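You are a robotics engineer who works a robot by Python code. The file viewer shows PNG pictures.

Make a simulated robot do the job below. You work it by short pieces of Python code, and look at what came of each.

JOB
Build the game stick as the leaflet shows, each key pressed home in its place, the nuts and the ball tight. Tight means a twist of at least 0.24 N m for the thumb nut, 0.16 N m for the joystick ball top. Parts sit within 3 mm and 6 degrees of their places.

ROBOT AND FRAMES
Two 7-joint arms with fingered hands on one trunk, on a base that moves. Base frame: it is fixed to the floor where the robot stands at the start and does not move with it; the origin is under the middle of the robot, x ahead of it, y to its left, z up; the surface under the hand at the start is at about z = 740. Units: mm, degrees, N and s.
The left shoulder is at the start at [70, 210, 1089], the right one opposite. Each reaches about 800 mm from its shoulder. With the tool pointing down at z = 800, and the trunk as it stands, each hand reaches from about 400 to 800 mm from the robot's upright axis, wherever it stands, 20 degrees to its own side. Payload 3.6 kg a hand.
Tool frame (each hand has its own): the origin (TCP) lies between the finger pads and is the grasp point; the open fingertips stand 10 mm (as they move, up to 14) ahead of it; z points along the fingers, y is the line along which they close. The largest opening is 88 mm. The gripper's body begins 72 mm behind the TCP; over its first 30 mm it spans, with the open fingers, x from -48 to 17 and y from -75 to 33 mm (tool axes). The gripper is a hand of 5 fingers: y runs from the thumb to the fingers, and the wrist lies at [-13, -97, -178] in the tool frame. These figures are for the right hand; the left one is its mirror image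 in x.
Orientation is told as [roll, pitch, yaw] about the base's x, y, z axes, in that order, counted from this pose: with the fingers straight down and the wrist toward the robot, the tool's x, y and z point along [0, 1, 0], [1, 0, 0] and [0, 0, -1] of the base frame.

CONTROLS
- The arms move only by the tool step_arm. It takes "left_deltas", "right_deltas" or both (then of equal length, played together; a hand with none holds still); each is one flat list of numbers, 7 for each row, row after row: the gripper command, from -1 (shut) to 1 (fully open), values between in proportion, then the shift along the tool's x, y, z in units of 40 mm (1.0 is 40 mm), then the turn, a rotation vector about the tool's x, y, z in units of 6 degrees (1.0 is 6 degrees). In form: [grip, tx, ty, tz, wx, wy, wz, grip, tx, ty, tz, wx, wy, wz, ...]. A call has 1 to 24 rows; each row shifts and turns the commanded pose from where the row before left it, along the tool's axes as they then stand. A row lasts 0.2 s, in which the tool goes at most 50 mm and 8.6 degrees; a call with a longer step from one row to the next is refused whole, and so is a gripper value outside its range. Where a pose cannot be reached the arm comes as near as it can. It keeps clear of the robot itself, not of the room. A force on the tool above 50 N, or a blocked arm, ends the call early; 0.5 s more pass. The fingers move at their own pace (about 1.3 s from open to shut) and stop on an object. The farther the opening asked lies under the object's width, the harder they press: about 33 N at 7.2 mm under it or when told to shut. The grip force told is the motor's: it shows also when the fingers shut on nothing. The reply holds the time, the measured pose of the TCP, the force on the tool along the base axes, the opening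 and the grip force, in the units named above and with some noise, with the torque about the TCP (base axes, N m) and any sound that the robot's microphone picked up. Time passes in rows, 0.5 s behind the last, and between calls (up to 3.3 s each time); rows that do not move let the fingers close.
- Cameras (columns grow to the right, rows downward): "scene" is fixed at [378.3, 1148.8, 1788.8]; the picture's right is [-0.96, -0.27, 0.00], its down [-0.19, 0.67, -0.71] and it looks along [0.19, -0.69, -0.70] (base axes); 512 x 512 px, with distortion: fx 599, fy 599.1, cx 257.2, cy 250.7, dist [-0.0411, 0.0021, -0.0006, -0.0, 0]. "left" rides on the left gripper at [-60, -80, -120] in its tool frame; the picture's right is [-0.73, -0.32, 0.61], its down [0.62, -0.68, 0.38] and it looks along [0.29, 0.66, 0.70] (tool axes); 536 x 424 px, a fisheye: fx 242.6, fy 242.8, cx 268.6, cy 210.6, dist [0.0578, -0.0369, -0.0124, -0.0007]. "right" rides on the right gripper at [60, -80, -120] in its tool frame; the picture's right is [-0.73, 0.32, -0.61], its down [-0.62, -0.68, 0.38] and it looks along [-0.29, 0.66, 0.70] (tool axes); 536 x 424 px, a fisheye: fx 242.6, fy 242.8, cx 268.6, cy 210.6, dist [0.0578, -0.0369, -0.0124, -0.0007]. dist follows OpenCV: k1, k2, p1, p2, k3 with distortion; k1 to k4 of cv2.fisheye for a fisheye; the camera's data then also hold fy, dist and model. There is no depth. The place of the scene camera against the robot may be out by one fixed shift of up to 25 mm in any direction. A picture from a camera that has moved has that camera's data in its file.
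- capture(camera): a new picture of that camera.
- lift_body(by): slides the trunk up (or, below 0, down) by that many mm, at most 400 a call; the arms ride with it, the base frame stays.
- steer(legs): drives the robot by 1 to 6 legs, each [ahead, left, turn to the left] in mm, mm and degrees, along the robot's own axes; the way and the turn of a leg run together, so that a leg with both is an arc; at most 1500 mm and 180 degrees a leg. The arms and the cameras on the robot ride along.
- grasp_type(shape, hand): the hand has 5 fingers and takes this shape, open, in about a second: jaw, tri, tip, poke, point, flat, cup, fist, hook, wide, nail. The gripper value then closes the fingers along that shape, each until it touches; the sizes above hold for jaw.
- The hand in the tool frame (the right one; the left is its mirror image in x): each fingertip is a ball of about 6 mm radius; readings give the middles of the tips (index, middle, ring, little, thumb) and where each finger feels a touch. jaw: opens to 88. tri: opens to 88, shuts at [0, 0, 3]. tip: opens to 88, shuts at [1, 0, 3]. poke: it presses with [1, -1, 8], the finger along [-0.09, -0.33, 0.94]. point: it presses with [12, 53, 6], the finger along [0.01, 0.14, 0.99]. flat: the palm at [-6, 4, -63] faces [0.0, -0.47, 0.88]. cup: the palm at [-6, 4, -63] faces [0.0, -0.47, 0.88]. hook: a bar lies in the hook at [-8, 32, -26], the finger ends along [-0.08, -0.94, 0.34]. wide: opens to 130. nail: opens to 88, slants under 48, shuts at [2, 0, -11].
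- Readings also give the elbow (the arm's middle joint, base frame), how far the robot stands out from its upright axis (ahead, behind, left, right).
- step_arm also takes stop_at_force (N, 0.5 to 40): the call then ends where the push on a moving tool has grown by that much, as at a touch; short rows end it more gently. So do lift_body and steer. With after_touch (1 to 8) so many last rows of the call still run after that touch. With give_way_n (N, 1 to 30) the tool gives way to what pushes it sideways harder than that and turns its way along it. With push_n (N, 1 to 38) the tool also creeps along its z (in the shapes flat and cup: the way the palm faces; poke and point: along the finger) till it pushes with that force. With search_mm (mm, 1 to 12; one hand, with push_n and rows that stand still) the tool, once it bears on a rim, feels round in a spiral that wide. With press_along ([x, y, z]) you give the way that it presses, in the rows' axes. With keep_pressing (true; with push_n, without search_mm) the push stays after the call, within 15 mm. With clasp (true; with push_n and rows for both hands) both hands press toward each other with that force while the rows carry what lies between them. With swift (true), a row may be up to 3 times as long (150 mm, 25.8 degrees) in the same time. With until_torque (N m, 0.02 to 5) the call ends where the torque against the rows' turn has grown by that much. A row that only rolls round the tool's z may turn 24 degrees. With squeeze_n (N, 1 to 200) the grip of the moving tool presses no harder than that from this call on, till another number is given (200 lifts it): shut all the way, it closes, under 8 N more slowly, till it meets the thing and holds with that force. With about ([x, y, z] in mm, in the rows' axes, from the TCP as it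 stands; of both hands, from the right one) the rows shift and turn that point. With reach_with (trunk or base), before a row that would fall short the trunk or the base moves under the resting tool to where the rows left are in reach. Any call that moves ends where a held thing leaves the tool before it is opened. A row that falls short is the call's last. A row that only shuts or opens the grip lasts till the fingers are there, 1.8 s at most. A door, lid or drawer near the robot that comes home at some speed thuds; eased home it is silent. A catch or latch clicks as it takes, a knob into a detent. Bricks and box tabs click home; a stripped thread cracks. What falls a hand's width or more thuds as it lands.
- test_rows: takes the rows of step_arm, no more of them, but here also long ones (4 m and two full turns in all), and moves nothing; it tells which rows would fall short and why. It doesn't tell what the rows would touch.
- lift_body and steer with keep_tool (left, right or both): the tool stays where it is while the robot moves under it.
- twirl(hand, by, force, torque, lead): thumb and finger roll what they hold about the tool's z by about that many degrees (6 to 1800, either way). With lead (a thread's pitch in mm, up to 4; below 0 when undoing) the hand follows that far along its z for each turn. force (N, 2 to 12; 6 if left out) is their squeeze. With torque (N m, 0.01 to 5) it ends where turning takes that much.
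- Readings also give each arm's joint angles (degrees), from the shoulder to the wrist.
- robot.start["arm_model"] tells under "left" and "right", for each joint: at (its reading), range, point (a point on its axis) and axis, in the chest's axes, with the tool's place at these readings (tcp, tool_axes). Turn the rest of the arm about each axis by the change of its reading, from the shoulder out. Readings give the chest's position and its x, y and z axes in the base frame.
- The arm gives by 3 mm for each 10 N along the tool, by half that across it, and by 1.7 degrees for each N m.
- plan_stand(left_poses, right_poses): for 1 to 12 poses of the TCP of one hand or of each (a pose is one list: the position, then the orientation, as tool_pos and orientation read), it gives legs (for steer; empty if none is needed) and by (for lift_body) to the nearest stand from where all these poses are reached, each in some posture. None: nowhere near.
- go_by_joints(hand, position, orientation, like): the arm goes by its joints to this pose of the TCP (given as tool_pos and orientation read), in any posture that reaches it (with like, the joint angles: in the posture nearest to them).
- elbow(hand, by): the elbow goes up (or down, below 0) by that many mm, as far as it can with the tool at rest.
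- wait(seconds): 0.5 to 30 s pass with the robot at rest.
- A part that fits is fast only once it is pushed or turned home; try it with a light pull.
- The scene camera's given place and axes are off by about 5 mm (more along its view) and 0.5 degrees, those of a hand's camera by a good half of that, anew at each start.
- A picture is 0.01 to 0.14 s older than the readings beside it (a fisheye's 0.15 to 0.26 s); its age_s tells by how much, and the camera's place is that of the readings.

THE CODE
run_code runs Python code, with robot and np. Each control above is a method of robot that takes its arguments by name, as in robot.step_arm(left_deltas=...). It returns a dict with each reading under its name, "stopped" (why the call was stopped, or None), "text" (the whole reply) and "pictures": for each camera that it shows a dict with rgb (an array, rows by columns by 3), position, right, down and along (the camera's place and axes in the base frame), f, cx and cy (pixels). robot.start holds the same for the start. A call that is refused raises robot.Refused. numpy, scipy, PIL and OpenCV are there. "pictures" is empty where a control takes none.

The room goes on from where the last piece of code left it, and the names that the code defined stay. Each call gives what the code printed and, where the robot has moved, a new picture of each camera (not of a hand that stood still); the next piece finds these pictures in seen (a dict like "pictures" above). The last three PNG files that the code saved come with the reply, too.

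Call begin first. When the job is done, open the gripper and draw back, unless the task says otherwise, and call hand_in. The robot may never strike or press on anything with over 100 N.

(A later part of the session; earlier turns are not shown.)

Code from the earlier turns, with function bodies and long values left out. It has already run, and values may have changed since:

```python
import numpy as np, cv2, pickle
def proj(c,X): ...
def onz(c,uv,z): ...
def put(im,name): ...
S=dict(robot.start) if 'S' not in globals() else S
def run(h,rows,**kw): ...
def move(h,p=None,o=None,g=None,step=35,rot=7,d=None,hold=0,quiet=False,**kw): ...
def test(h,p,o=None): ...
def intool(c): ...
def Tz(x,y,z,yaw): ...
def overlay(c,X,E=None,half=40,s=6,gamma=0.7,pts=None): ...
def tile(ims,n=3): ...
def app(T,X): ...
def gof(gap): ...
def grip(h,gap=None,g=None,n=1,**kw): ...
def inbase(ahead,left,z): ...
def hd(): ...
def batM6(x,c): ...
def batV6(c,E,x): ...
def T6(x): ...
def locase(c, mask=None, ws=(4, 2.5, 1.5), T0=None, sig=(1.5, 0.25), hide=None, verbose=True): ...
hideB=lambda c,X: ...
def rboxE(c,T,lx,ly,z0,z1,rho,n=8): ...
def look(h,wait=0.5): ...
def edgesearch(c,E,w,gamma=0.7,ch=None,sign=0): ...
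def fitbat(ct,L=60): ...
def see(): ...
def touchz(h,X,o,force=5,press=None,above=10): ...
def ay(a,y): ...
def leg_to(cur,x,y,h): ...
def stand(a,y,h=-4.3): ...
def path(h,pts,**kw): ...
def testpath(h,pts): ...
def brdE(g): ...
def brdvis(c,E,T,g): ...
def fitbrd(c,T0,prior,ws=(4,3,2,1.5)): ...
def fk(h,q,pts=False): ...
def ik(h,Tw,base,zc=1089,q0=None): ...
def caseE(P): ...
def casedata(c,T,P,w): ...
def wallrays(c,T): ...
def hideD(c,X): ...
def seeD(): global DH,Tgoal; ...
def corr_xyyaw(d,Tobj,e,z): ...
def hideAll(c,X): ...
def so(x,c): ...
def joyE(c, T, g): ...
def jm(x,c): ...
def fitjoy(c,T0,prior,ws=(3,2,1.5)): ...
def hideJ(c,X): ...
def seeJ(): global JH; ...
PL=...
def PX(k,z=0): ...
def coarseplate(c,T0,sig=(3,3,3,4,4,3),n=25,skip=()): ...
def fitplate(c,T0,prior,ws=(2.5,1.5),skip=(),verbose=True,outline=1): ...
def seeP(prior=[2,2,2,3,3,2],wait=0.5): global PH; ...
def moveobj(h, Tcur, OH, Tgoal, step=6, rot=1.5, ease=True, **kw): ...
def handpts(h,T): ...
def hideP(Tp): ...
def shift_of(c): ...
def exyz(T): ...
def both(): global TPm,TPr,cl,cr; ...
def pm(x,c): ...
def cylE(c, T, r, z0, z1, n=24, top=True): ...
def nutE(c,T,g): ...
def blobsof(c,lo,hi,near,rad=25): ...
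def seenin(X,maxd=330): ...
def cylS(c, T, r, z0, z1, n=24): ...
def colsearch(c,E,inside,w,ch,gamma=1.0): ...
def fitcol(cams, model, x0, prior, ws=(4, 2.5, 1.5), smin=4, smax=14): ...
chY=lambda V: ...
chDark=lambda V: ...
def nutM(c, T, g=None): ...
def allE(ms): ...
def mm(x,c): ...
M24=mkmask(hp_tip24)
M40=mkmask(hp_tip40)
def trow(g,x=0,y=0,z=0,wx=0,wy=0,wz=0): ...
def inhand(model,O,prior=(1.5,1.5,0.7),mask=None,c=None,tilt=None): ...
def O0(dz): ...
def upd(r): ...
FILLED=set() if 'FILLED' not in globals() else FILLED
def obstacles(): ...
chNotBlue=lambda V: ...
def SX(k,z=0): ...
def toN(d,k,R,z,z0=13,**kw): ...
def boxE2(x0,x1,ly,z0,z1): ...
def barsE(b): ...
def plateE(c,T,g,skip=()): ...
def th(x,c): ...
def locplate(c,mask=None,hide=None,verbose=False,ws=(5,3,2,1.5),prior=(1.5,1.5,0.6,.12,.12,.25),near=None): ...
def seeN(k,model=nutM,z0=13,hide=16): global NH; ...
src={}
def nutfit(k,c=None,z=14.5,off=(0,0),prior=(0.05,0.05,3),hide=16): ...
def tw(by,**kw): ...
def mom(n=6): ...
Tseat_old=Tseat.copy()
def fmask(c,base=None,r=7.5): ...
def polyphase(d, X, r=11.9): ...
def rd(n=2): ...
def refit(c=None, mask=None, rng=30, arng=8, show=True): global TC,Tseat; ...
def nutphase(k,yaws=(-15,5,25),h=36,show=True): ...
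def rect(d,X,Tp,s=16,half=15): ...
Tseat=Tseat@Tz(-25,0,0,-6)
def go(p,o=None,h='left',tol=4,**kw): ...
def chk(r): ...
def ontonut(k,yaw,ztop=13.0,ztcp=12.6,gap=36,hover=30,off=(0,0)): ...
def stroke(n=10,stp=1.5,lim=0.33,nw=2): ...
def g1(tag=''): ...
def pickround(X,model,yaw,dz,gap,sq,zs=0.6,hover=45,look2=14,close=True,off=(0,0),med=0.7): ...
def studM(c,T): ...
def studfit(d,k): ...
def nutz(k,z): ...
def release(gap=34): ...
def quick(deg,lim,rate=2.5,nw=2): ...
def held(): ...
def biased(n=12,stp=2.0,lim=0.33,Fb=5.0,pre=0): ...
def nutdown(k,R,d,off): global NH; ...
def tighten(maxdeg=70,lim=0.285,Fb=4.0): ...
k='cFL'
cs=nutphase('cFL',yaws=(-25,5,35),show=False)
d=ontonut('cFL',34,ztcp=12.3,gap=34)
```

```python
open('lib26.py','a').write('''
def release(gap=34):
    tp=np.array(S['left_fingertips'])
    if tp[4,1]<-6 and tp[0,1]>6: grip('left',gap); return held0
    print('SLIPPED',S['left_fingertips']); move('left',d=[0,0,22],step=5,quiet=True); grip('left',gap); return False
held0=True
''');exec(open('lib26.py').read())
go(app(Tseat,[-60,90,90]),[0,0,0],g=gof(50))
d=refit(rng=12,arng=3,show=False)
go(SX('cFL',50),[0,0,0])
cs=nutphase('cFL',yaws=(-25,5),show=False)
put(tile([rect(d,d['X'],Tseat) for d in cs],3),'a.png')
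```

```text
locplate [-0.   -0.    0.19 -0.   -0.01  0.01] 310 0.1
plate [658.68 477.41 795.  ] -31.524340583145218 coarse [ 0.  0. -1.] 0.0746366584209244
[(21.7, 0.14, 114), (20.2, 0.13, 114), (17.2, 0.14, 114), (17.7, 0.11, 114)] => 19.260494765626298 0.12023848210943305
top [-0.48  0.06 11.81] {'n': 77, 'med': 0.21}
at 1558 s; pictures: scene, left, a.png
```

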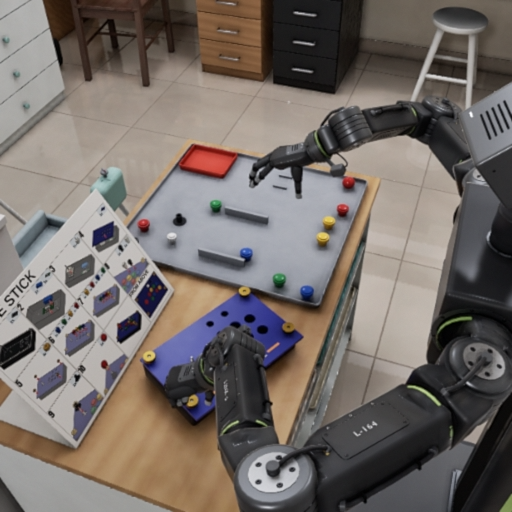

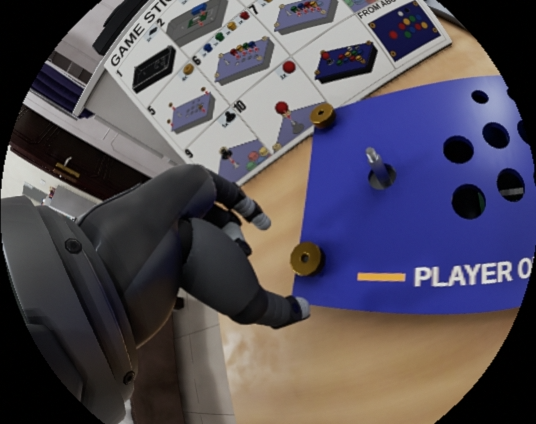

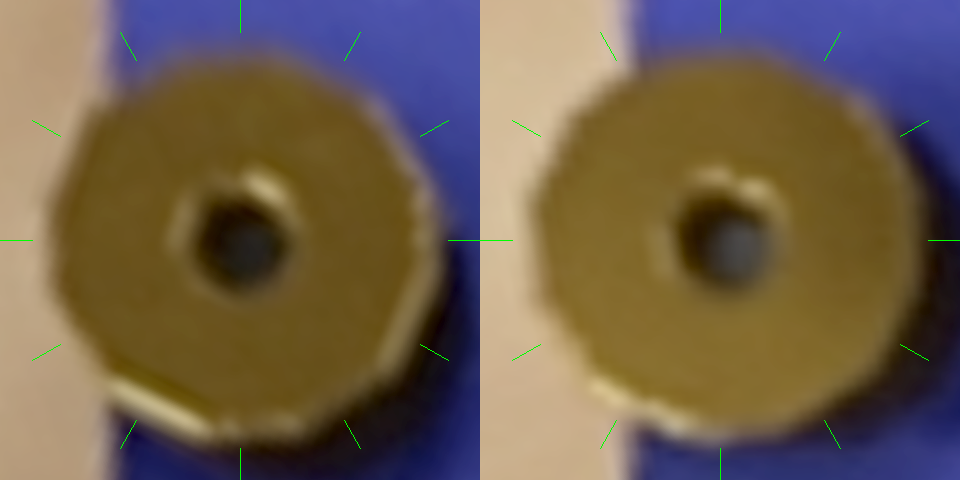

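```python
d=ontonut('cFL',31,ztcp=12.8,gap=34)
ok,ms=tighten(66)
```

```text
nut in tool [-1.15 -0.03 -0.37] {'n': 36, 'med': 0.25} on plate [-0.52 -0.18 13.  ] loc [ 0.82  0.69  0.05  0.   -0.01 -0.04] phase (19.8, 0.1, 114) (23.0, 0.08, 101) None
shut t 1565.7 z 807.0 gap 15.5 gf 33.0 F [-3.1, -1.2, 0.6] Mz 0.05 [1.0, 15.7, 3.4] [0.3, -13.8, 2.1] [[0.5, 12.0, 3.2], None, None, None, [0.8, -11.6, 2.5]]
turn 7.6 dx -0.0 Mz 0.09 Ft [ 1.2  -2.53  0.9 ] gap 15.8 [1.0, 15.7, 3.4] [-2.7, -13.9, 2.0] 
turn 15.7 dx -0.1 Mz 0.18 Ft [ 3.25 -3.16  0.5 ] gap 17.5 [0.2, 15.6, 3.8] [-3.9, -13.2, 1.1] 
turn 23.3 dx -0.0 Mz 0.25 Ft [ 1.87 -2.67  0.22] gap 17.5 [0.2, 15.6, 3.8] [-3.9, -13.2, 1.1] 
turn 28.6 dx -0.2 Mz 0.21 Ft [ 2.41 -2.5   0.01] gap 17.3 [0.0, 16.9, 3.1] [-2.0, -12.7, 1.8] 
turn 33.3 dx -0.4 Mz 0.26 Ft [ 0.06 -3.4   0.21] gap 19.0 [0.0, 16.9, 3.1] [-1.2, -13.2, 1.8] 
turn 35.9 dx -0.8 Mz 0.28 Ft [ 1.89 -1.37  0.01] gap 19.1 [0.0, 16.9, 3.1] [0.2, -13.1, 1.0] 
turn 38.3 dx -1.0 Mz 0.28 Ft [ 0.49 -1.68  0.3 ] gap 19.1 [0.0, 18.1, 3.3] [0.5, -11.5, 0.4] 
turn 40.8 dx -1.4 Mz 0.29 Ft [ 0.65 -2.14 -0.09] gap 19.1 [0.0, 18.1, 3.3] [2.0, -12.0, 1.0] 
turn 43.3 dx -1.6 Mz 0.31 Ft [ 3.09 -2.72  0.11] gap 19.1 [0.0, 18.1, 3.3] [2.0, -12.0, 1.0] 
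hold [0.3, 0.31]
at 1576 s; pictures: scene, left
```

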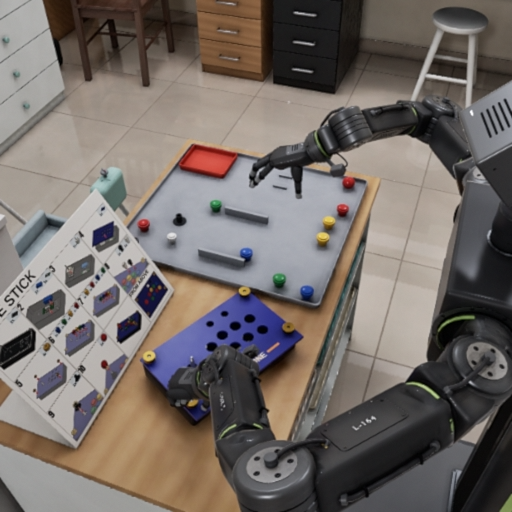

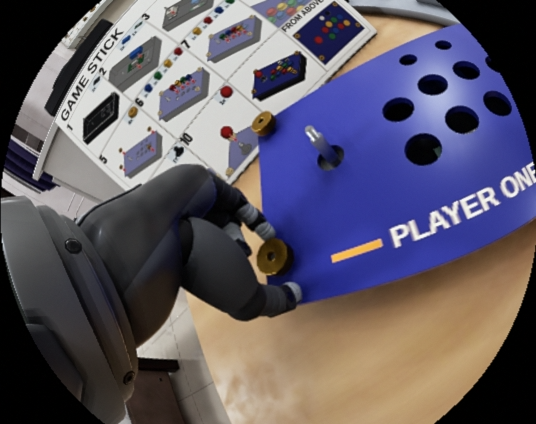

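```python
move('left',d=[0,0,70],step=10,stop_at_force=4,quiet=True)
go(inbase(500,130,910),[0,0,5],g=gof(50))
stand(60,240)
go(app(Tseat,[-20,-80,90]),[0,0,0])
d=refit(rng=8,arng=2,show=False)
go(SX('cFR',50),[0,0,20])
d=ontonut('cFR',27,ztcp=12.8,gap=34)
ok,ms=tighten(30,lim=0.29)
```

```text
base [82.8, 233.4, -4.6]
locplate [-0.01 -0.   -0.14 -0.    0.    0.01] 280 0.14
plate [658.9  477.07 795.  ] -31.66355777408933 coarse [ 2.    0.   -0.67] 0.07861738595403796
nut in tool [-0.84 -1.34 -0.94] {'n': 36, 'med': 0.25} on plate [-0.33  0.04 13.  ] loc [-0.04 -0.23  0.01 -0.    0.    0.06] phase (14.8, 0.13, 114) (13.2, 0.07, 114) None
shut t 1592.1 z 806.8 gap 18.9 gf 33.2 F [-2.4, -0.6, -0.4] Mz 0.0 [0.5, 15.3, 3.1] [0.1, -15.0, 2.4] [[0.3, 12.7, 3.4], None, None, None, [-0.2, -12.0, 2.1]]
turn 7.8 dx -0.0 Mz 0.07 Ft [ 2.25 -2.81  0.4 ] gap 17.7 [0.5, 15.3, 3.1] [-3.4, -14.7, 1.4] 
turn 15.7 dx 0.1 Mz 0.21 Ft [ 3.97 -2.97 -0.59] gap 17.7 [0.5, 15.3, 3.1] [-4.2, -14.2, 1.3] 
turn 23.4 dx 0.2 Mz 0.29 Ft [ 3.38 -4.29 -0.04] gap 18.4 [0.2, 15.8, 2.7] [-4.5, -13.3, 1.2] 
turn 25.8 dx 0.1 Mz 0.34 Ft [ 3.06 -2.43 -0.4 ] gap 18.4 [-0.4, 16.5, 2.6] [-4.5, -13.3, 1.2] 
turn 28.8 dx 0.0 Mz 0.18 Ft [-6.94 -1.19 -0.79] gap 19.1 [-0.5, 16.9, 3.9] [-0.3, -12.4, 1.4] 
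hold [0.2, 0.22]
at 1601 s; pictures: scene, right, left
```

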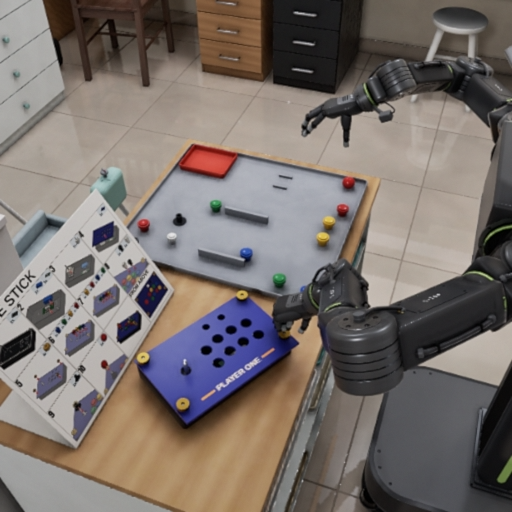

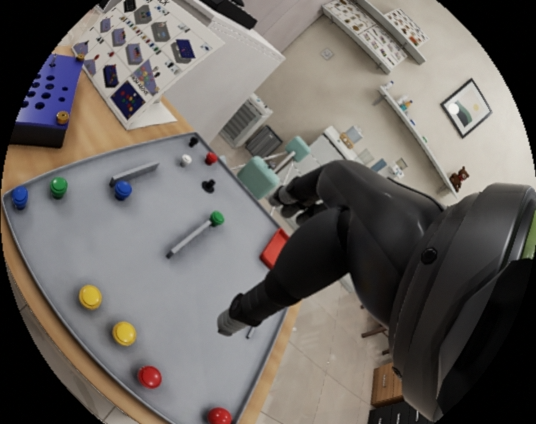

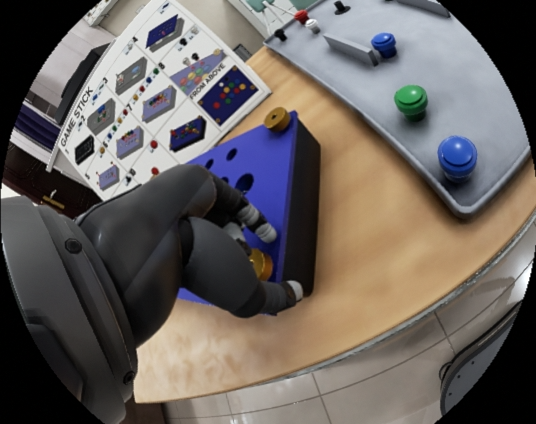

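```python
g1()
move('left',d=[0,0,60],step=8,stop_at_force=4,quiet=True)
go(app(Tseat,[-20,-60,100]),[0,0,-10],g=gof(50))
d=refit(rng=24,arng=6); print('from first place',Tseat[:3,3]-Tseat_old[:3,3])
KV=[look('left')]
for p,o in (([540,300,850],[0,0,-10]),([560,300,830],[0,0,25]),([540,300,830],[0,0,-35])):
    go(p,o); KV.append(look('left'))
put(tile([overlay(c,[595,243,765],None,half=45,s=6) for c in KV[1:]]+[overlay(c,[520,262,765],None,half=45,s=6) for c in KV[1:]],3),'a.png')
```

```text
t 1600.5 z 805.7 gap 31.2 gf 0.0 F [0.1, 0.5, 1.2] Mz 0.0 [0.2, 23.2, 4.4] [-0.4, -22.9, 2.5] None
locplate [ 0.    0.01 -0.08 -0.    0.   -0.  ] 280 0.11
plate [666.28 488.82 795.  ] -33.91206806290084 coarse [ 0. 12. -2.] 0.07940083736671621
from first place [-14.51  18.24   0.  ]
at 1613 s; pictures: scene, left, b.png, a.png
```

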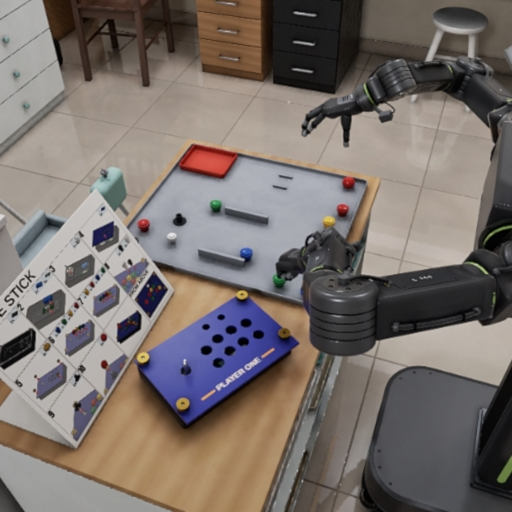

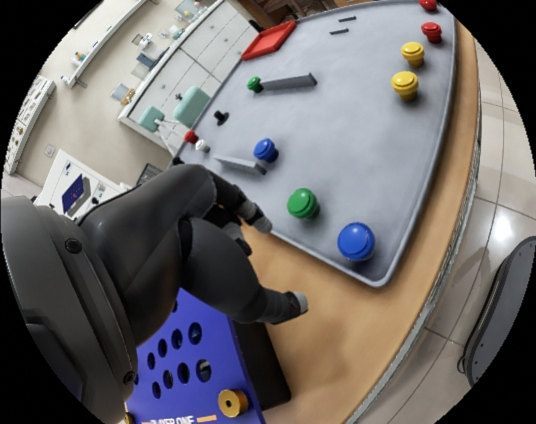

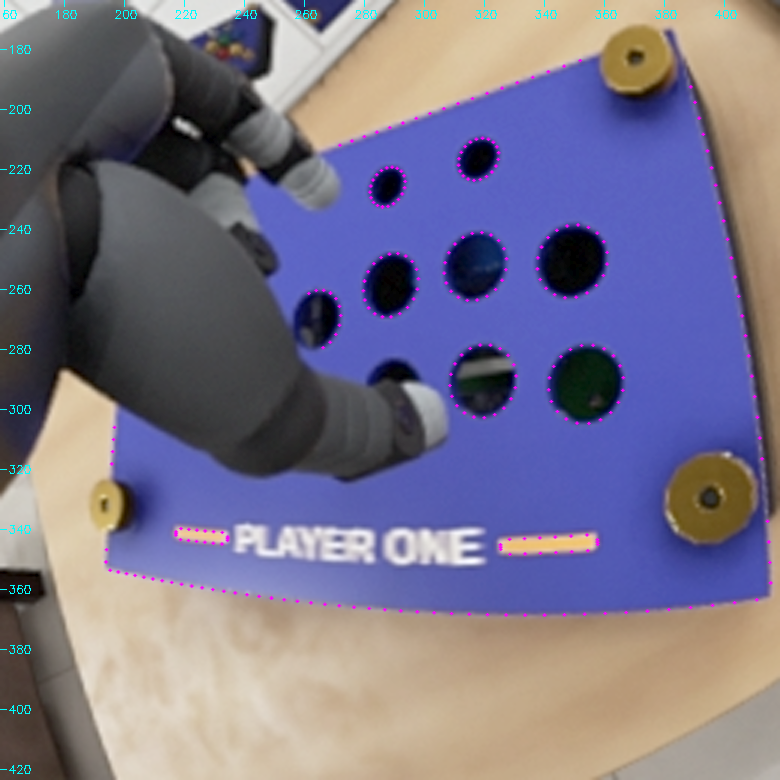

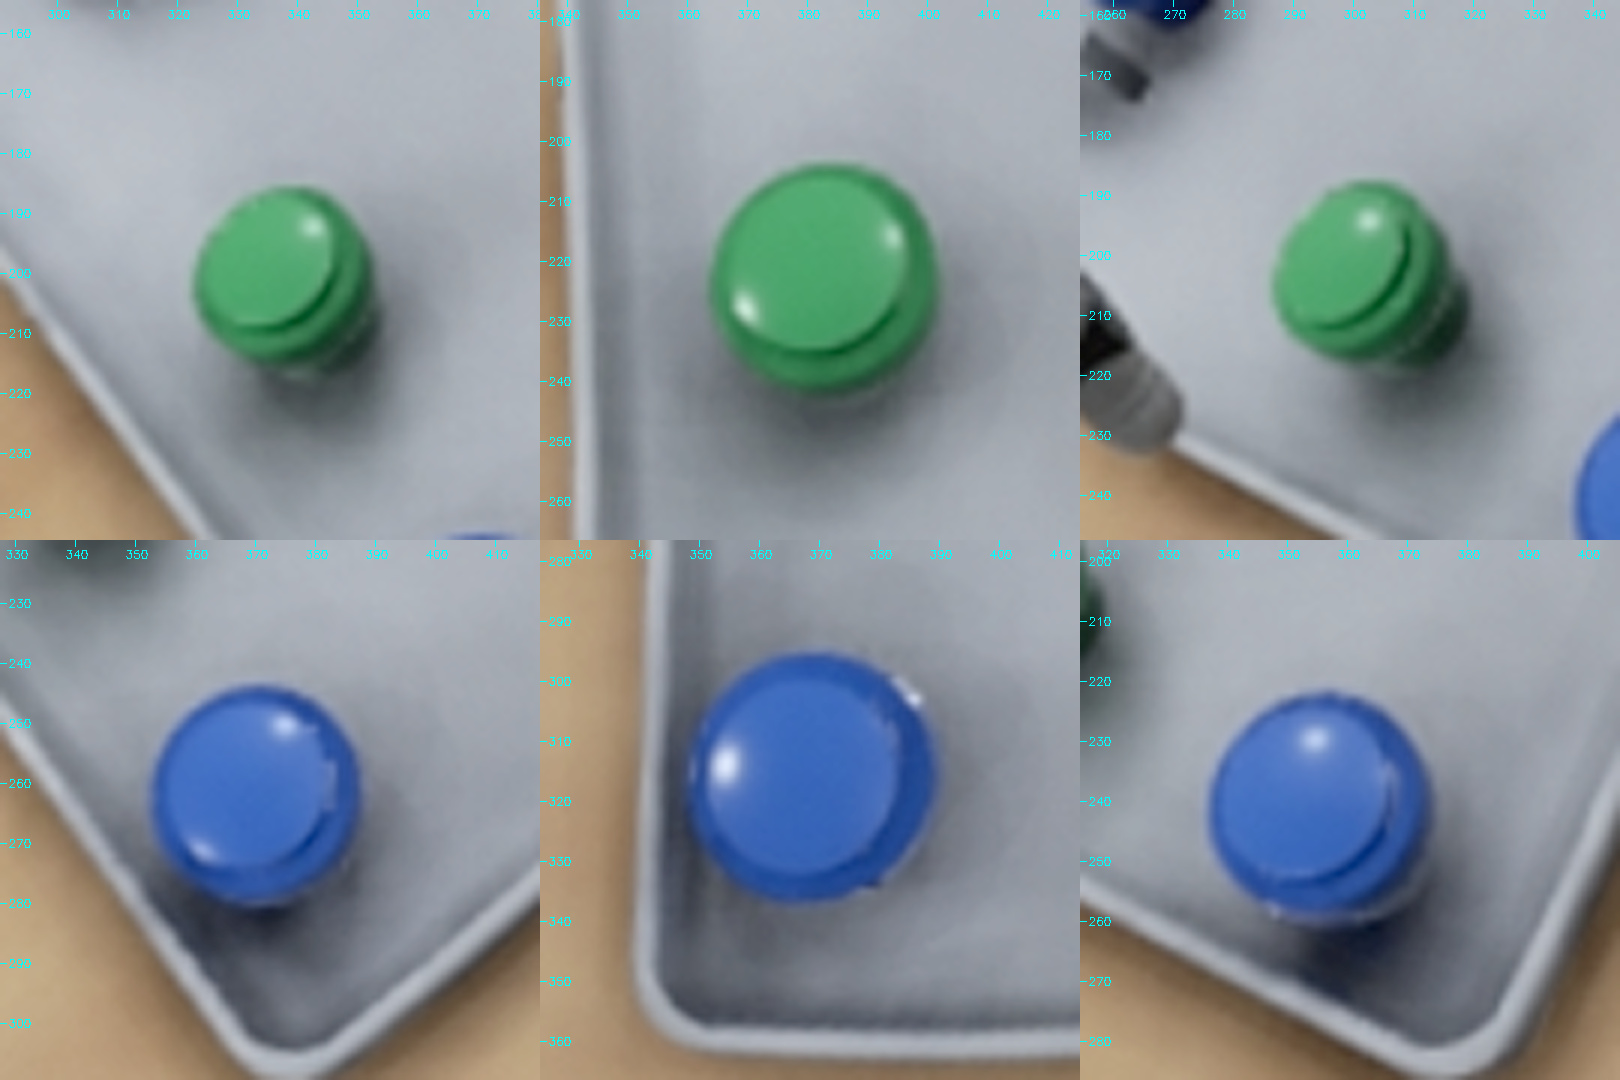

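```python
go([560,400,900],[0,0,0])
for p,o in (([600,100,850],[0,-45,45]),([600,60,840],[0,-55,45]),([640,20,845],[0,-50,30])):
    print(test('right',p,o).split('\n')[0])
go([590,60,900],[0,-35,40],h='right')
go([600,100,850],[0,-45,45],h='right'); RV=[look('right')]
put(tile([overlay(RV[0],X,None,half=35,s=8) for X in ([595,243,760],[520,262,760],[692,182,760])],3),'a.png')
```

```text
every row is in reach
every row is in reach
every row is in reach
at 1618 s; pictures: scene, right, left, a.png
```

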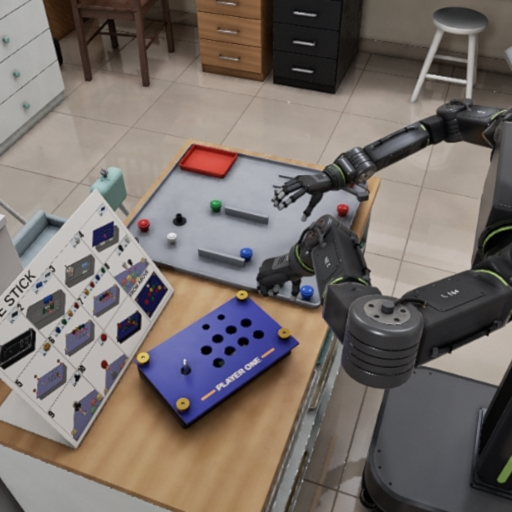

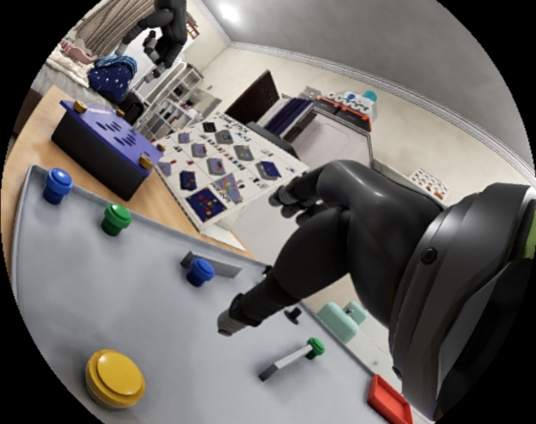

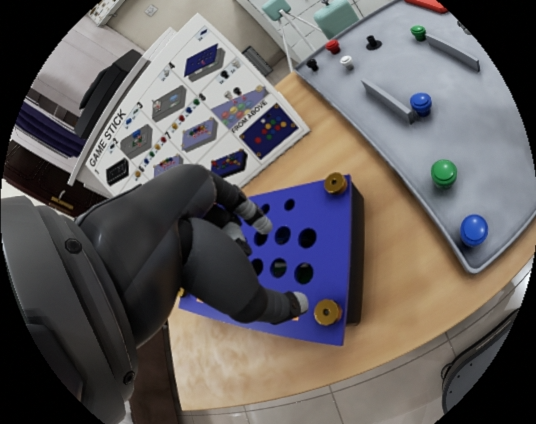

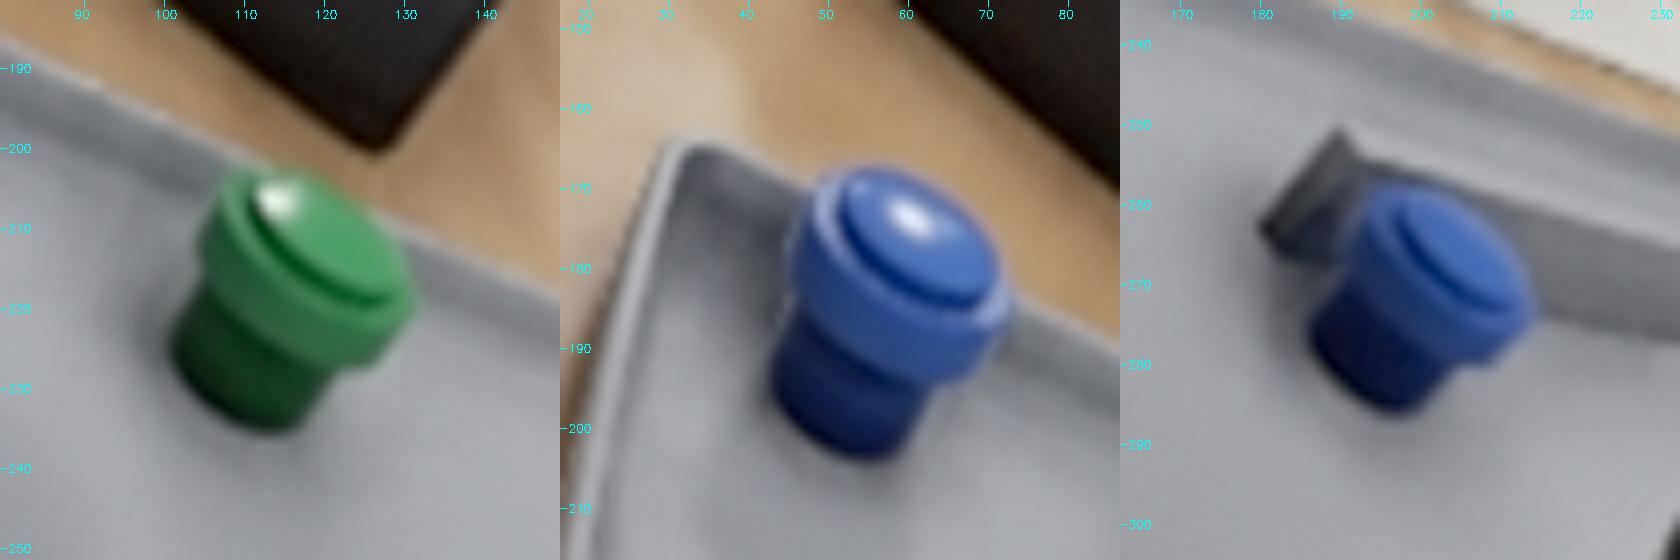

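```python
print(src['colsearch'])
open('lib27.py','w').write('''
CH={'red':lambda V:(V[...,0]-V[...,1])*0.4-V[...,1]*0.6,'green':lambda V:(V[...,1]-V[...,0])*0.6-V[...,0]*0.5,'blue':lambda V:(V[...,2]-V[...,0])*0.5-V[...,0]*0.5,
    'yellow':lambda V:(V[...,0]-V[...,2])*0.4-V[...,2]*0.5,'white':lambda V:V.mean(-1),'black':lambda V:-V.mean(-1)}
def stackM(c,T,parts,ch,wts=None):
    out=[];hull=[];Es=[]
    a=np.linspace(0,2*np.pi,20,endpoint=False)
    for r,z0,z1 in parts:
        P=np.concatenate([np.stack([r*np.cos(a),r*np.sin(a),0*a+z],1) for z in (z0,z1)])
        hull.append(cv2.convexHull(proj(c,app(T,P)).astype(np.float32))); Es.append(cylS(c,T,r,z0,z1))
    for i,(E,v) in enumerate(Es):
        uv=proj(c,E[:,0]); v=v.copy()
        for j,h in enumerate(hull):
            if j!=i: v*=np.array([cv2.pointPolygonTest(h,(float(p[0]),float(p[1])),True)<-0.6 for p in uv])
        out.append((E,v*(1 if wts is None else wts[i]),app(T,[0,0,(parts[i][1]+parts[i][2])/2]),ch))
    return out
def keyparts(g): return [(g[0],-g[1],0),(g[2],-g[3],-g[1]),(g[4],0,g[5])]
def keyM(col,g=None,wts=None):
    return lambda c,T: stackM(c,T,keyparts((gS if col in('white','black') else gK) if g is None else g),CH[col],wts)
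def visE(m): return np.concatenate([E[v>0] for E,v,_,_ in m])
''');exec(open('lib27.py').read())
g0=np.array([14.5,8,11,26,11.5,3.0])
cams=KV[1:]+RV
for c in KV: c['mask']=fmask(c) if False else M40
P0={'green':[595,243,771.],'blue':[520,262,771.]}
for col in P0:
    uvs=[]
    x,info=fitcol(cams,lambda x,c:keyM(col,g0)(c,Tz(*x,0)),P0[col],[6,6,2],ws=(9,6,4,2.5)); P0[col]=x; print(col,x,info)
def mdl(x,c): return keyM('green',x[5:])(c,Tz(x[0],x[1],x[4],0))+keyM('blue',x[5:])(c,Tz(x[2],x[3],x[4],0))
x,info=fitcol(cams,mdl,np.r_[P0['green'][:2],P0['blue'][:2],771,g0],[3]*5+[2,3,2,4,0.5,0.7],ws=(4,3,2,1.5)); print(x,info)
gK=x[5:]
put(tile([overlay(c,np.r_[x[i:i+2],762],visE(mdl(x,c)),half=28,s=7) for i in (0,2) for c in cams],4),'a.png')
```

```text
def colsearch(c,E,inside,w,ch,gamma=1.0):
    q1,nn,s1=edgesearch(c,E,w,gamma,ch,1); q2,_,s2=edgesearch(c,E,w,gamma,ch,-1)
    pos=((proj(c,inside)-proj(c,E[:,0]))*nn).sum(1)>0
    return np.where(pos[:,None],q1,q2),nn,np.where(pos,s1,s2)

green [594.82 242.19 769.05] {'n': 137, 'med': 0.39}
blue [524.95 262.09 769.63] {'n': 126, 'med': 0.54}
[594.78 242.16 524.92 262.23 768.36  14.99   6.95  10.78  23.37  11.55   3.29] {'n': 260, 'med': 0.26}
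at 1618 s; pictures: a.png
```

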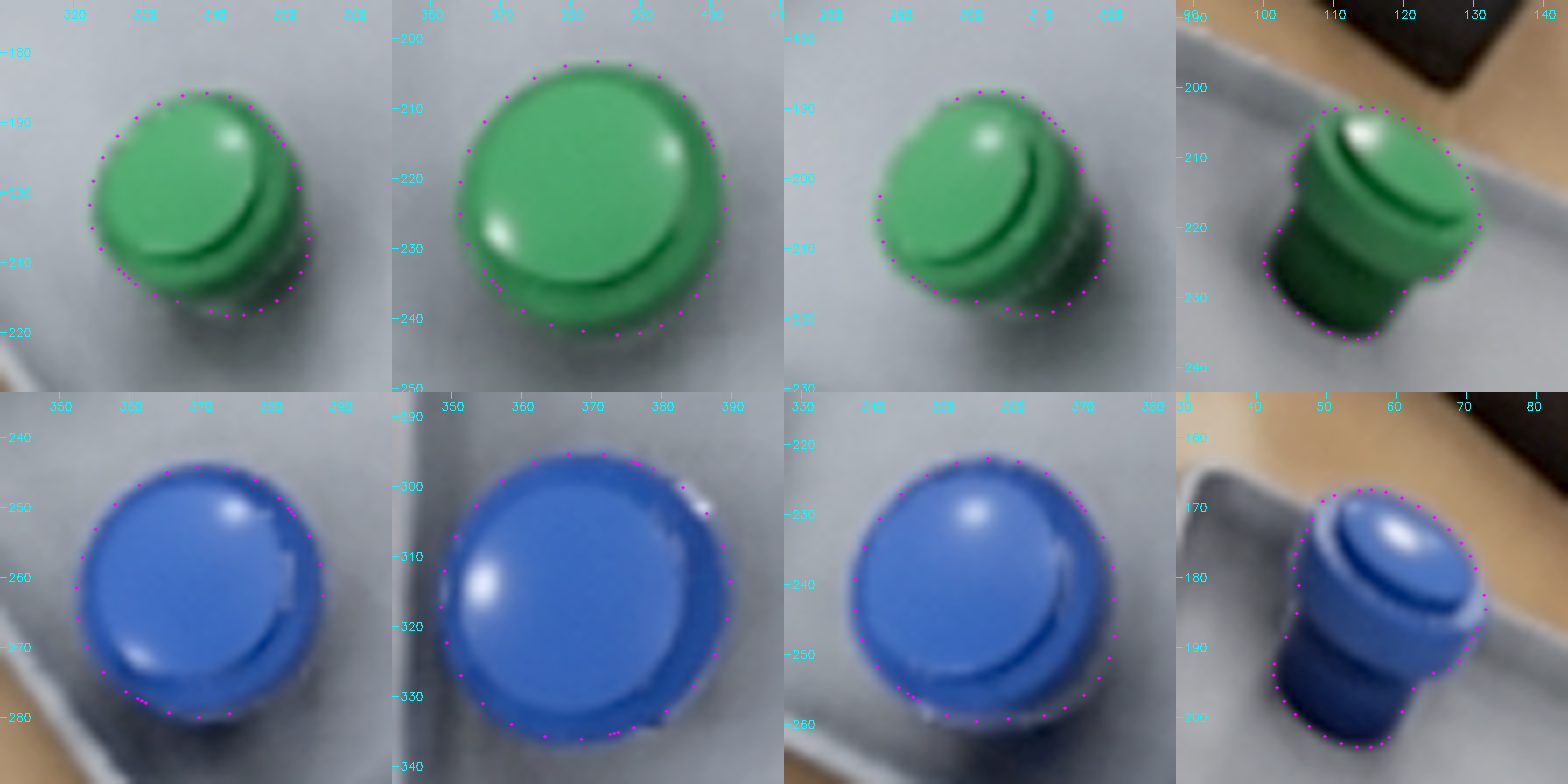

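```python
gK=np.array([15.0,7.0,10.8,23.4,11.5,3.3]); ZK=768.3
print({k:PX(k)[:2] for k in PL})
def fingerpts(half):
    # spheres (x,y,z,r) in the tool frame: tips and the slanted backs
    P=[]
    for s in (1,-1):
        y=s*(half+6)
        P+=[(0,y,3,6.5),(0,y-s*1,8,3.5),(0,y+s*7,-3,7),(0,y+s*14,-11,8),(0,y+s*20,-21,9)]
    return np.array(P,float)
def clear(k,ang,ztcp,half,placed):
    a=np.radians(ang); P=fingerpts(half); out=99
    Q=PX(k)[:2]+P[:,1:2]*np.array([np.cos(a),np.sin(a)]); z=ztcp-P[:,2]
    obs=[(PX('J')[:2],5,36)]+[(PX(n)[:2],12,13) for n in ('cFL','cFR','cBL','cBR')]
    for n in placed: obs+=[(PX(n)[:2],15 if n[0]!='s' else 11,8),(PX(n)[:2],11.5 if n[0]!='s' else 8,12.5)]
    for c,r,h in obs:
        dr=np.maximum(np.linalg.norm(Q-c,axis=1)-r,0); dz=np.maximum(z-h,0); out=min(out,(np.hypot(dr,dz)-P[:,3]).min())
    return out
for order in (['t1','t2','t3','t4','b1','b2','b3','b4','s1','s2'],['t4','t3','t2','t1','b4','b3','b2','b1','s2','s1']):
    placed=[]
    for k in order:
        half=17.5 if k[0]!='s' else 13
        print(k,' '.join('%d:%.1f'%(a,clear(k,a,16,half,placed)) for a in range(-30,101,10))); placed.append(k)
    print()
```

```text
{'J': array([-5., 75.]), 't1': array([ 8., 15.]), 't2': array([ 16., -20.]), 't3': array([ 16., -55.]), 't4': array([ 10., -90.]), 'b1': array([-32.,  15.]), 'b2': array([-24., -20.]), 'b3': array([-24., -55.]), 'b4': array([-30., -90.]), 's1': array([ 56., -20.]), 's2': array([ 56., -60.]), 'cBL': array([ 68., 126.]), 'cBR': array([  68., -126.]), 'cFL': array([-68., 126.]), 'cFR': array([ -68., -126.])}
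t1 -30:31.5 -20:39.0 -10:45.3 0:49.4 10:53.4 20:51.2 30:47.2 40:42.0 50:34.9 60:27.3 70:19.8 80:12.8 90:7.0 100:4.0
t2 -30:5.9 -20:9.7 -10:13.6 0:17.3 10:20.9 20:19.4 30:15.7 40:11.9 50:8.1 60:4.3 70:1.0 80:-1.1 90:-3.9 100:-5.4
t3 -30:10.2 -20:14.0 -10:17.6 0:21.1 10:17.6 20:14.0 30:10.2 40:6.3 50:2.7 60:-0.2 70:-2.8 80:-5.3 90:-6.0 100:-5.3
t4 -30:14.3 -20:16.8 -10:20.0 0:18.1 10:14.5 20:10.6 30:6.8 40:3.1 50:0.1 60:-2.2 70:-4.8 80:-5.8 90:-4.9 100:-2.4
b1 -30:2.8 -20:0.3 -10:-1.0 0:-1.5 10:-1.0 20:0.3 30:2.8 40:6.2 50:10.0 60:9.0 70:8.7 80:12.0 90:17.7 100:21.7
b2 -30:2.8 -20:0.3 -10:-1.0 0:-1.5 10:-1.0 20:0.3 30:2.8 40:1.9 50:1.5 60:2.8 70:1.0 80:-1.1 90:-3.9 100:-5.4
b3 -30:2.8 -20:0.3 -10:-1.0 0:-1.5 10:-1.0 20:0.3 30:2.8 40:5.9 50:2.7 60:-0.2 70:-2.8 80:-5.3 90:-6.0 100:-5.3
b4 -30:2.8 -20:0.3 -10:-1.0 0:-1.5 10:-1.0 20:0.3 30:2.8 40:3.1 50:0.1 60:-2.2 70:-4.8 80:-5.8 90:-4.9 100:-2.4
s1 -30:5.0 -20:2.1 -10:0.4 0:-0.0 10:0.4 20:2.1 30:5.0 40:7.6 50:9.4 60:11.4 70:14.0 80:17.3 90:21.2 100:20.2
s2 -30:3.1 -20:0.9 -10:0.1 0:0.3 10:1.7 20:4.4 30:7.1 40:10.0 50:11.4 60:8.2 70:4.9 80:2.6 90:1.8 100:2.6

t4 -30:15.4 -20:16.8 -10:20.0 0:24.6 10:30.1 20:30.0 30:30.0 40:32.1 50:36.0 60:41.4 70:47.0 80:44.9 90:39.6 100:33.9
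t3 -30:14.3 -20:17.9 -10:21.4 0:18.1 10:14.5 20:10.6 30:6.8 40:3.1 50:0.1 60:-2.2 70:-4.8 80:-5.8 90:-4.9 100:-2.4
t2 -30:10.2 -20:14.0 -10:17.6 0:21.1 10:17.6 20:14.0 30:10.2 40:6.3 50:2.7 60:-0.2 70:-2.8 80:-5.3 90:-6.0 100:-5.3
t1 -30:5.9 -20:9.7 -10:13.6 0:17.3 10:20.9 20:19.4 30:15.7 40:11.9 50:8.1 60:4.3 70:1.0 80:-1.1 90:-3.9 100:-5.4
b4 -30:2.8 -20:0.3 -10:-1.0 0:-1.5 10:-1.0 20:0.3 30:2.8 40:4.6 50:4.9 60:7.0 70:10.6 80:15.1 90:20.1 100:21.7
b3 -30:2.8 -20:0.3 -10:-1.0 0:-1.5 10:-1.0 20:0.3 30:2.8 40:3.1 50:0.1 60:-2.2 70:-4.8 80:-5.8 90:-4.9 100:-2.4
b2 -30:2.8 -20:0.3 -10:-1.0 0:-1.5 10:-1.0 20:0.3 30:2.8 40:1.9 50:1.5 60:-0.2 70:-2.8 80:-5.3 90:-6.0 100:-5.3
b1 -30:2.8 -20:0.3 -10:-1.0 0:-1.5 10:-1.0 20:0.3 30:2.8 40:6.2 50:8.1 60:4.3 70:1.0 80:-1.1 90:-3.9 100:-5.4
s2 -30:3.1 -20:0.9 -10:0.1 0:0.3 10:1.7 20:4.4 30:7.1 40:10.0 50:12.0 60:14.8 70:18.1 80:21.4 90:19.0 100:18.1
s1 -30:5.0 -20:2.1 -10:0.4 0:-0.0 10:0.4 20:2.1 30:5.0 40:7.6 50:9.4 60:8.2 70:4.9 80:2.6 90:1.8 100:2.6
at 1618 s; pictures: none, as the robot has not moved
```

```python
c=KV[2]
for uv in ((341,270),(341,340),(370,361),(410,361)): print(onz(c,np.array(uv,float),757))
go([590,40,930],[0,-30,30],h='right'); go(inbase(470,-280,1000),[0,-15,hd()+10],h='right')
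go(inbase(480,150,900),[0,0,-10],g=gof(44))
stand(55,-150)
go([520,20,850],[0,0,-10]); c=look('left'); c['mask']=fmask(c)
PARTS={'green1':[594.8,242.2],'blue1':[524.9,262.2],'blue2':[692,182],'green2':[822,28],'yellow1':[527,65],'yellow2':[525,0],'red1':[500,-48],'red2':[969.7,146.4],'white':[886.6,174.6],'black':[968.4,210.5],'cover':[895.6,97],'ball':[500,-160]}
ims=[]
for n in ('yellow1','yellow2','red1'):
    x,info=fitcol([c],lambda x,c:keyM(n[:-1])(c,Tz(*x,0)),PARTS[n]+[ZK],[8,8,0.05],ws=(10,7,4,2.5,1.5)); print(n,x,info); PARTS[n]=list(x[:2])
    ims.append(overlay(c,x,visE(keyM(n[:-1])(c,Tz(*x,0))),half=35,s=6))
put(tile(ims),'a.png')
```

```text
[565.4  285.07 757.  ]
[507.67 288.29 757.  ]
[489.84 264.97 757.  ]
[487.17 234.46 757.  ]
base [41.7, -146.8, -3.9]
yellow1 [527.   65.  768.3] {'n': 0, 'med': None}
yellow2 [521.66  15.83 768.3 ] {'n': 30, 'med': 0.17}
red1 [496.57 -42.72 768.3 ] {'n': 27, 'med': 0.16}
at 1627 s; pictures: scene, right, left, a.png
```

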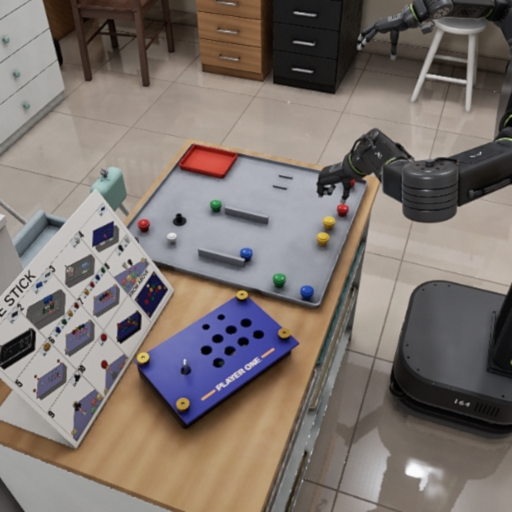

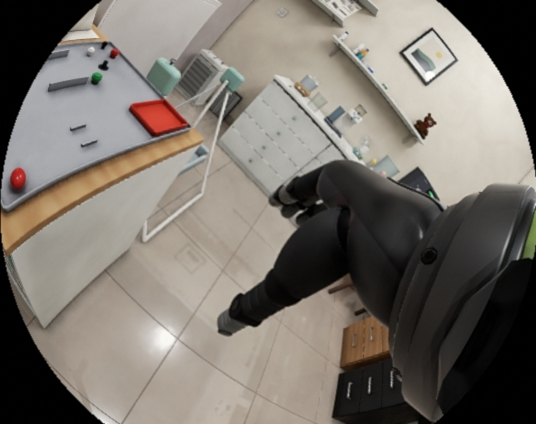

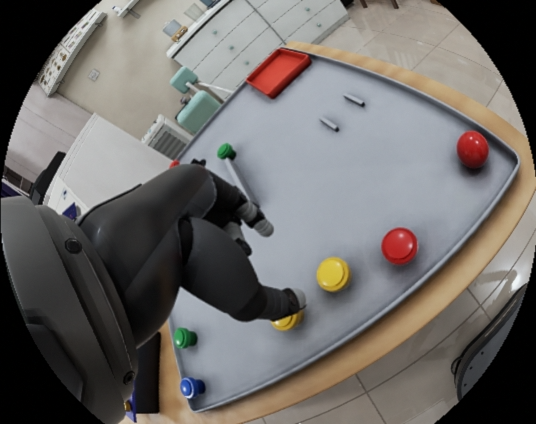

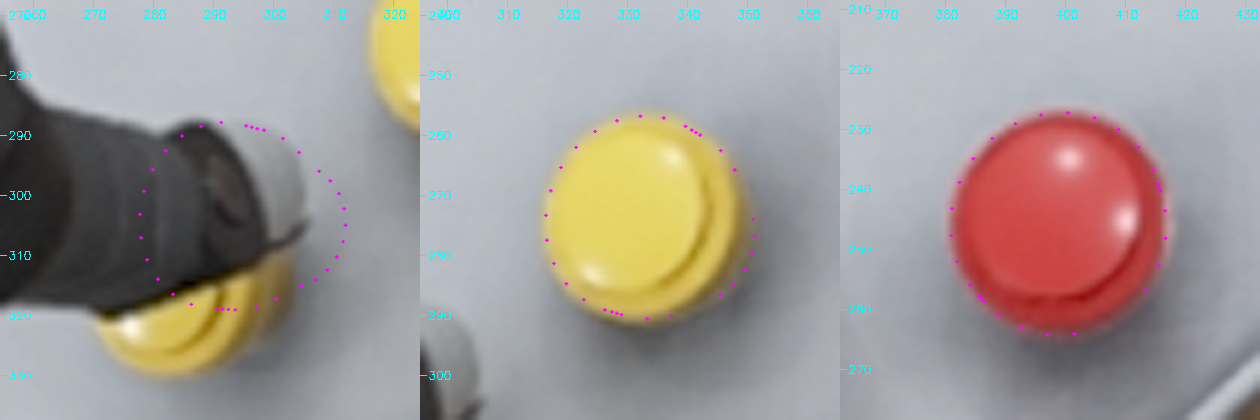

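```python
PARTS['yellow1']=list(onz(c,np.array([282.,315.]),770)[:2]); print(PARTS['yellow1'])
open('lib27.py','a').write('''
def trayclear(name,yaw,ztcp,half):
    a=np.radians(yaw); P=fingerpts(half); P[[1,6],1]+=np.sign(P[[1,6],1])*3; out=(99,None)
    Q=np.array(PARTS[name])+P[:,1:2]*np.array([np.cos(a),np.sin(a)]); z=ztcp-P[:,2]
    def upd_(dr,h,nm):
        nonlocal out
        v=(np.hypot(np.maximum(dr,0),np.maximum(z-h,0))-P[:,3]).min()
        if v<out[0]: out=(round(v,1),nm)
    for n,p in PARTS.items():
        if n!=name: upd_(np.linalg.norm(Q-p,axis=1)-(18 if n in('ball','cover') else 15),780 if n in('ball','cover') else 773,n)
    for nm,(p,q,w,h) in LINES.items():
        p=np.array(p,float);q=np.array(q,float); t=np.clip((Q-p)@(q-p)/((q-p)@(q-p)),0,1); upd_(np.linalg.norm(Q-p-t[:,None]*(q-p),axis=1)-w,h,nm)
    return out
def pickkey(name,yaw,sq=6,gap=None):
    global KH,col
    col=name.rstrip('12'); small=col in('white','black'); g=gS if small else gK; gap=2*g[0]+9 if gap is None else gap
    X=pickround(list(PARTS[name])+[ZS if small else ZK],keyM(col),yaw,-g[1]/2+2.8,gap,sq,zs=0.4)
    g1('shut'); tp=np.array(S['left_fingertips'])
    if not 2*g[0]+3<tp[0,1]-tp[4,1]<2*g[0]+15: raise Exception('no key')
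    chk(run('left',[trow(-1,0,0,-6)]*3+[trow(-1,0,0,-12)]*2)); g1('lifted'); PARTS.pop(name)
    KH,c=keyinhand(O0(-g[1]/2+2.8),prior=(2,2,0.7)); put(c['ov'],'b.png')
def keyinhand(O,prior=(1.5,1.5,0.2),tilt=1e-3,c=None):
    c=look('left') if c is None else c; ct=intool(c); ct['mask']=fmask(c,M24,r=6.5); model=keyM(col)
    x,info=fitcol([ct],lambda x,c:model(c,O@T6(np.r_[x,0])),np.zeros(5),list(prior)+[tilt,tilt],ws=(3,2,1.5)); O=O@T6(np.r_[x,0])
    print('in hand',O[:3,3],'tilt',O[:2,2]*57.3,info); c['ov']=overlay(ct,O[:3,3],visE(model(ct,O)),half=42,s=8); c['info']=info
    return O,c
''');exec(open('lib27.py').read())
LINES={'front':((491,285),(452,-210),2,757.5),'left':((500,289),(1000,244),2,757.5),'rail1':((700,208),(822,198),5,768),'rail2':((690,38),(810,28),5,768)}
for n in ('red1','yellow1','yellow2','green1','blue1','blue2'):
    print(n,[(a,)+trayclear(n,a,767.6,19.5) for a in range(-45,66,15)])
go([500,-40,830],[0,0,40])
pickkey('red1',40)
```

```text
[np.float64(522.7603439902928), np.float64(78.43145959431084)]
red1 [(-45, np.float64(5.1), 'front'), (-30, np.float64(1.4), 'front'), (-15, np.float64(-0.4), 'front'), (0, np.float64(-0.7), 'front'), (15, np.float64(0.5), 'front'), (30, np.float64(3.5), 'front'), (45, np.float64(8.1), 'front'), (60, np.float64(3.4), 'yellow2')]
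yellow1 [(-45, np.float64(17.9), 'front'), (-30, np.float64(14.1), 'front'), (-15, np.float64(12.1), 'front'), (0, np.float64(11.8), 'front'), (15, np.float64(13.1), 'front'), (30, np.float64(16.2), 'front'), (45, np.float64(21.0), 'front'), (60, np.float64(11.8), 'yellow2')]
yellow2 [(-45, np.float64(20.8), 'front'), (-30, np.float64(17.2), 'front'), (-15, np.float64(15.1), 'front'), (0, np.float64(14.7), 'front'), (15, np.float64(16.1), 'front'), (30, np.float64(17.5), 'red1'), (45, np.float64(8.7), 'red1'), (60, np.float64(3.4), 'red1')]
green1 [(-45, np.float64(13.1), 'left'), (-30, np.float64(13.1), 'blue1'), (-15, np.float64(10.8), 'blue1'), (0, np.float64(13.7), 'blue1'), (15, np.float64(21.2), 'left'), (30, np.float64(14.8), 'left'), (45, np.float64(10.2), 'left'), (60, np.float64(7.7), 'left')]
blue1 [(-45, np.float64(1.8), 'left'), (-30, np.float64(5.5), 'front'), (-15, np.float64(3.4), 'front'), (0, np.float64(3.0), 'front'), (15, np.float64(4.4), 'front'), (30, np.float64(3.5), 'left'), (45, np.float64(-1.0), 'left'), (60, np.float64(-1.4), 'left')]
blue2 [(-45, np.float64(15.7), 'rail1'), (-30, np.float64(21.4), 'rail1'), (-15, np.float64(19.6), 'rail1'), (0, np.float64(12.1), 'rail1'), (15, np.float64(3.9), 'rail1'), (30, np.float64(-3.0), 'rail1'), (45, np.float64(-4.4), 'rail1'), (60, np.float64(-6.5), 'rail1')]
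fit [495.95 -42.96 768.44] {'n': 27, 'med': 0.21}
fit [496.03 -43.52 768.5 ] {'n': 27, 'med': 0.23}
in tool [-0.78  0.08  0.33] {'n': 22, 'med': 0.16} None
 left t 1637.3 p [495.1, -43.1, 766.8] o [0.1, -0.1, 40.3] F [-1.0, -0.2, 0.3] M [0.01, 0.01, 0.02] gap 26.0 gf 6.5 stop: None
    | left_mean force: [0.18, -0.05, 0.04]
    | left_touch: [[-1.1, 14.1, 3.5], -, -, -, [0.1, -16.8, 1.8]]
    | right_mean force: [0.03, 0.07, 0.15]
    | left joints allow a turn about the tool's z of: [90.0, -50.0]
shut t 1637.3 z 766.8 gap 26.0 gf 6.5 F [-1.0, -0.2, 0.3] Mz 0.02 [0.3, 16.8, 2.9] [0.0, -22.0, 1.7] [[-1.1, 14.1, 3.5], None, None, None, [0.1, -16.8, 1.8]]
lifted t 1638.9 z 809.9 gap 25.6 gf 6.1 F [-0.5, 0.1, 0.0] Mz 0.01 [0.3, 16.8, 2.9] [0.0, -22.0, 1.7] [[-0.5, 14.3, 2.6], None, None, None, [0.4, -16.3, 2.2]]
in hand [ 0.12 -1.08 -0.71] tilt [-0.  0.] {'n': 15, 'med': 0.14}
at 1639 s; pictures: scene, left, a.png, b.png
```

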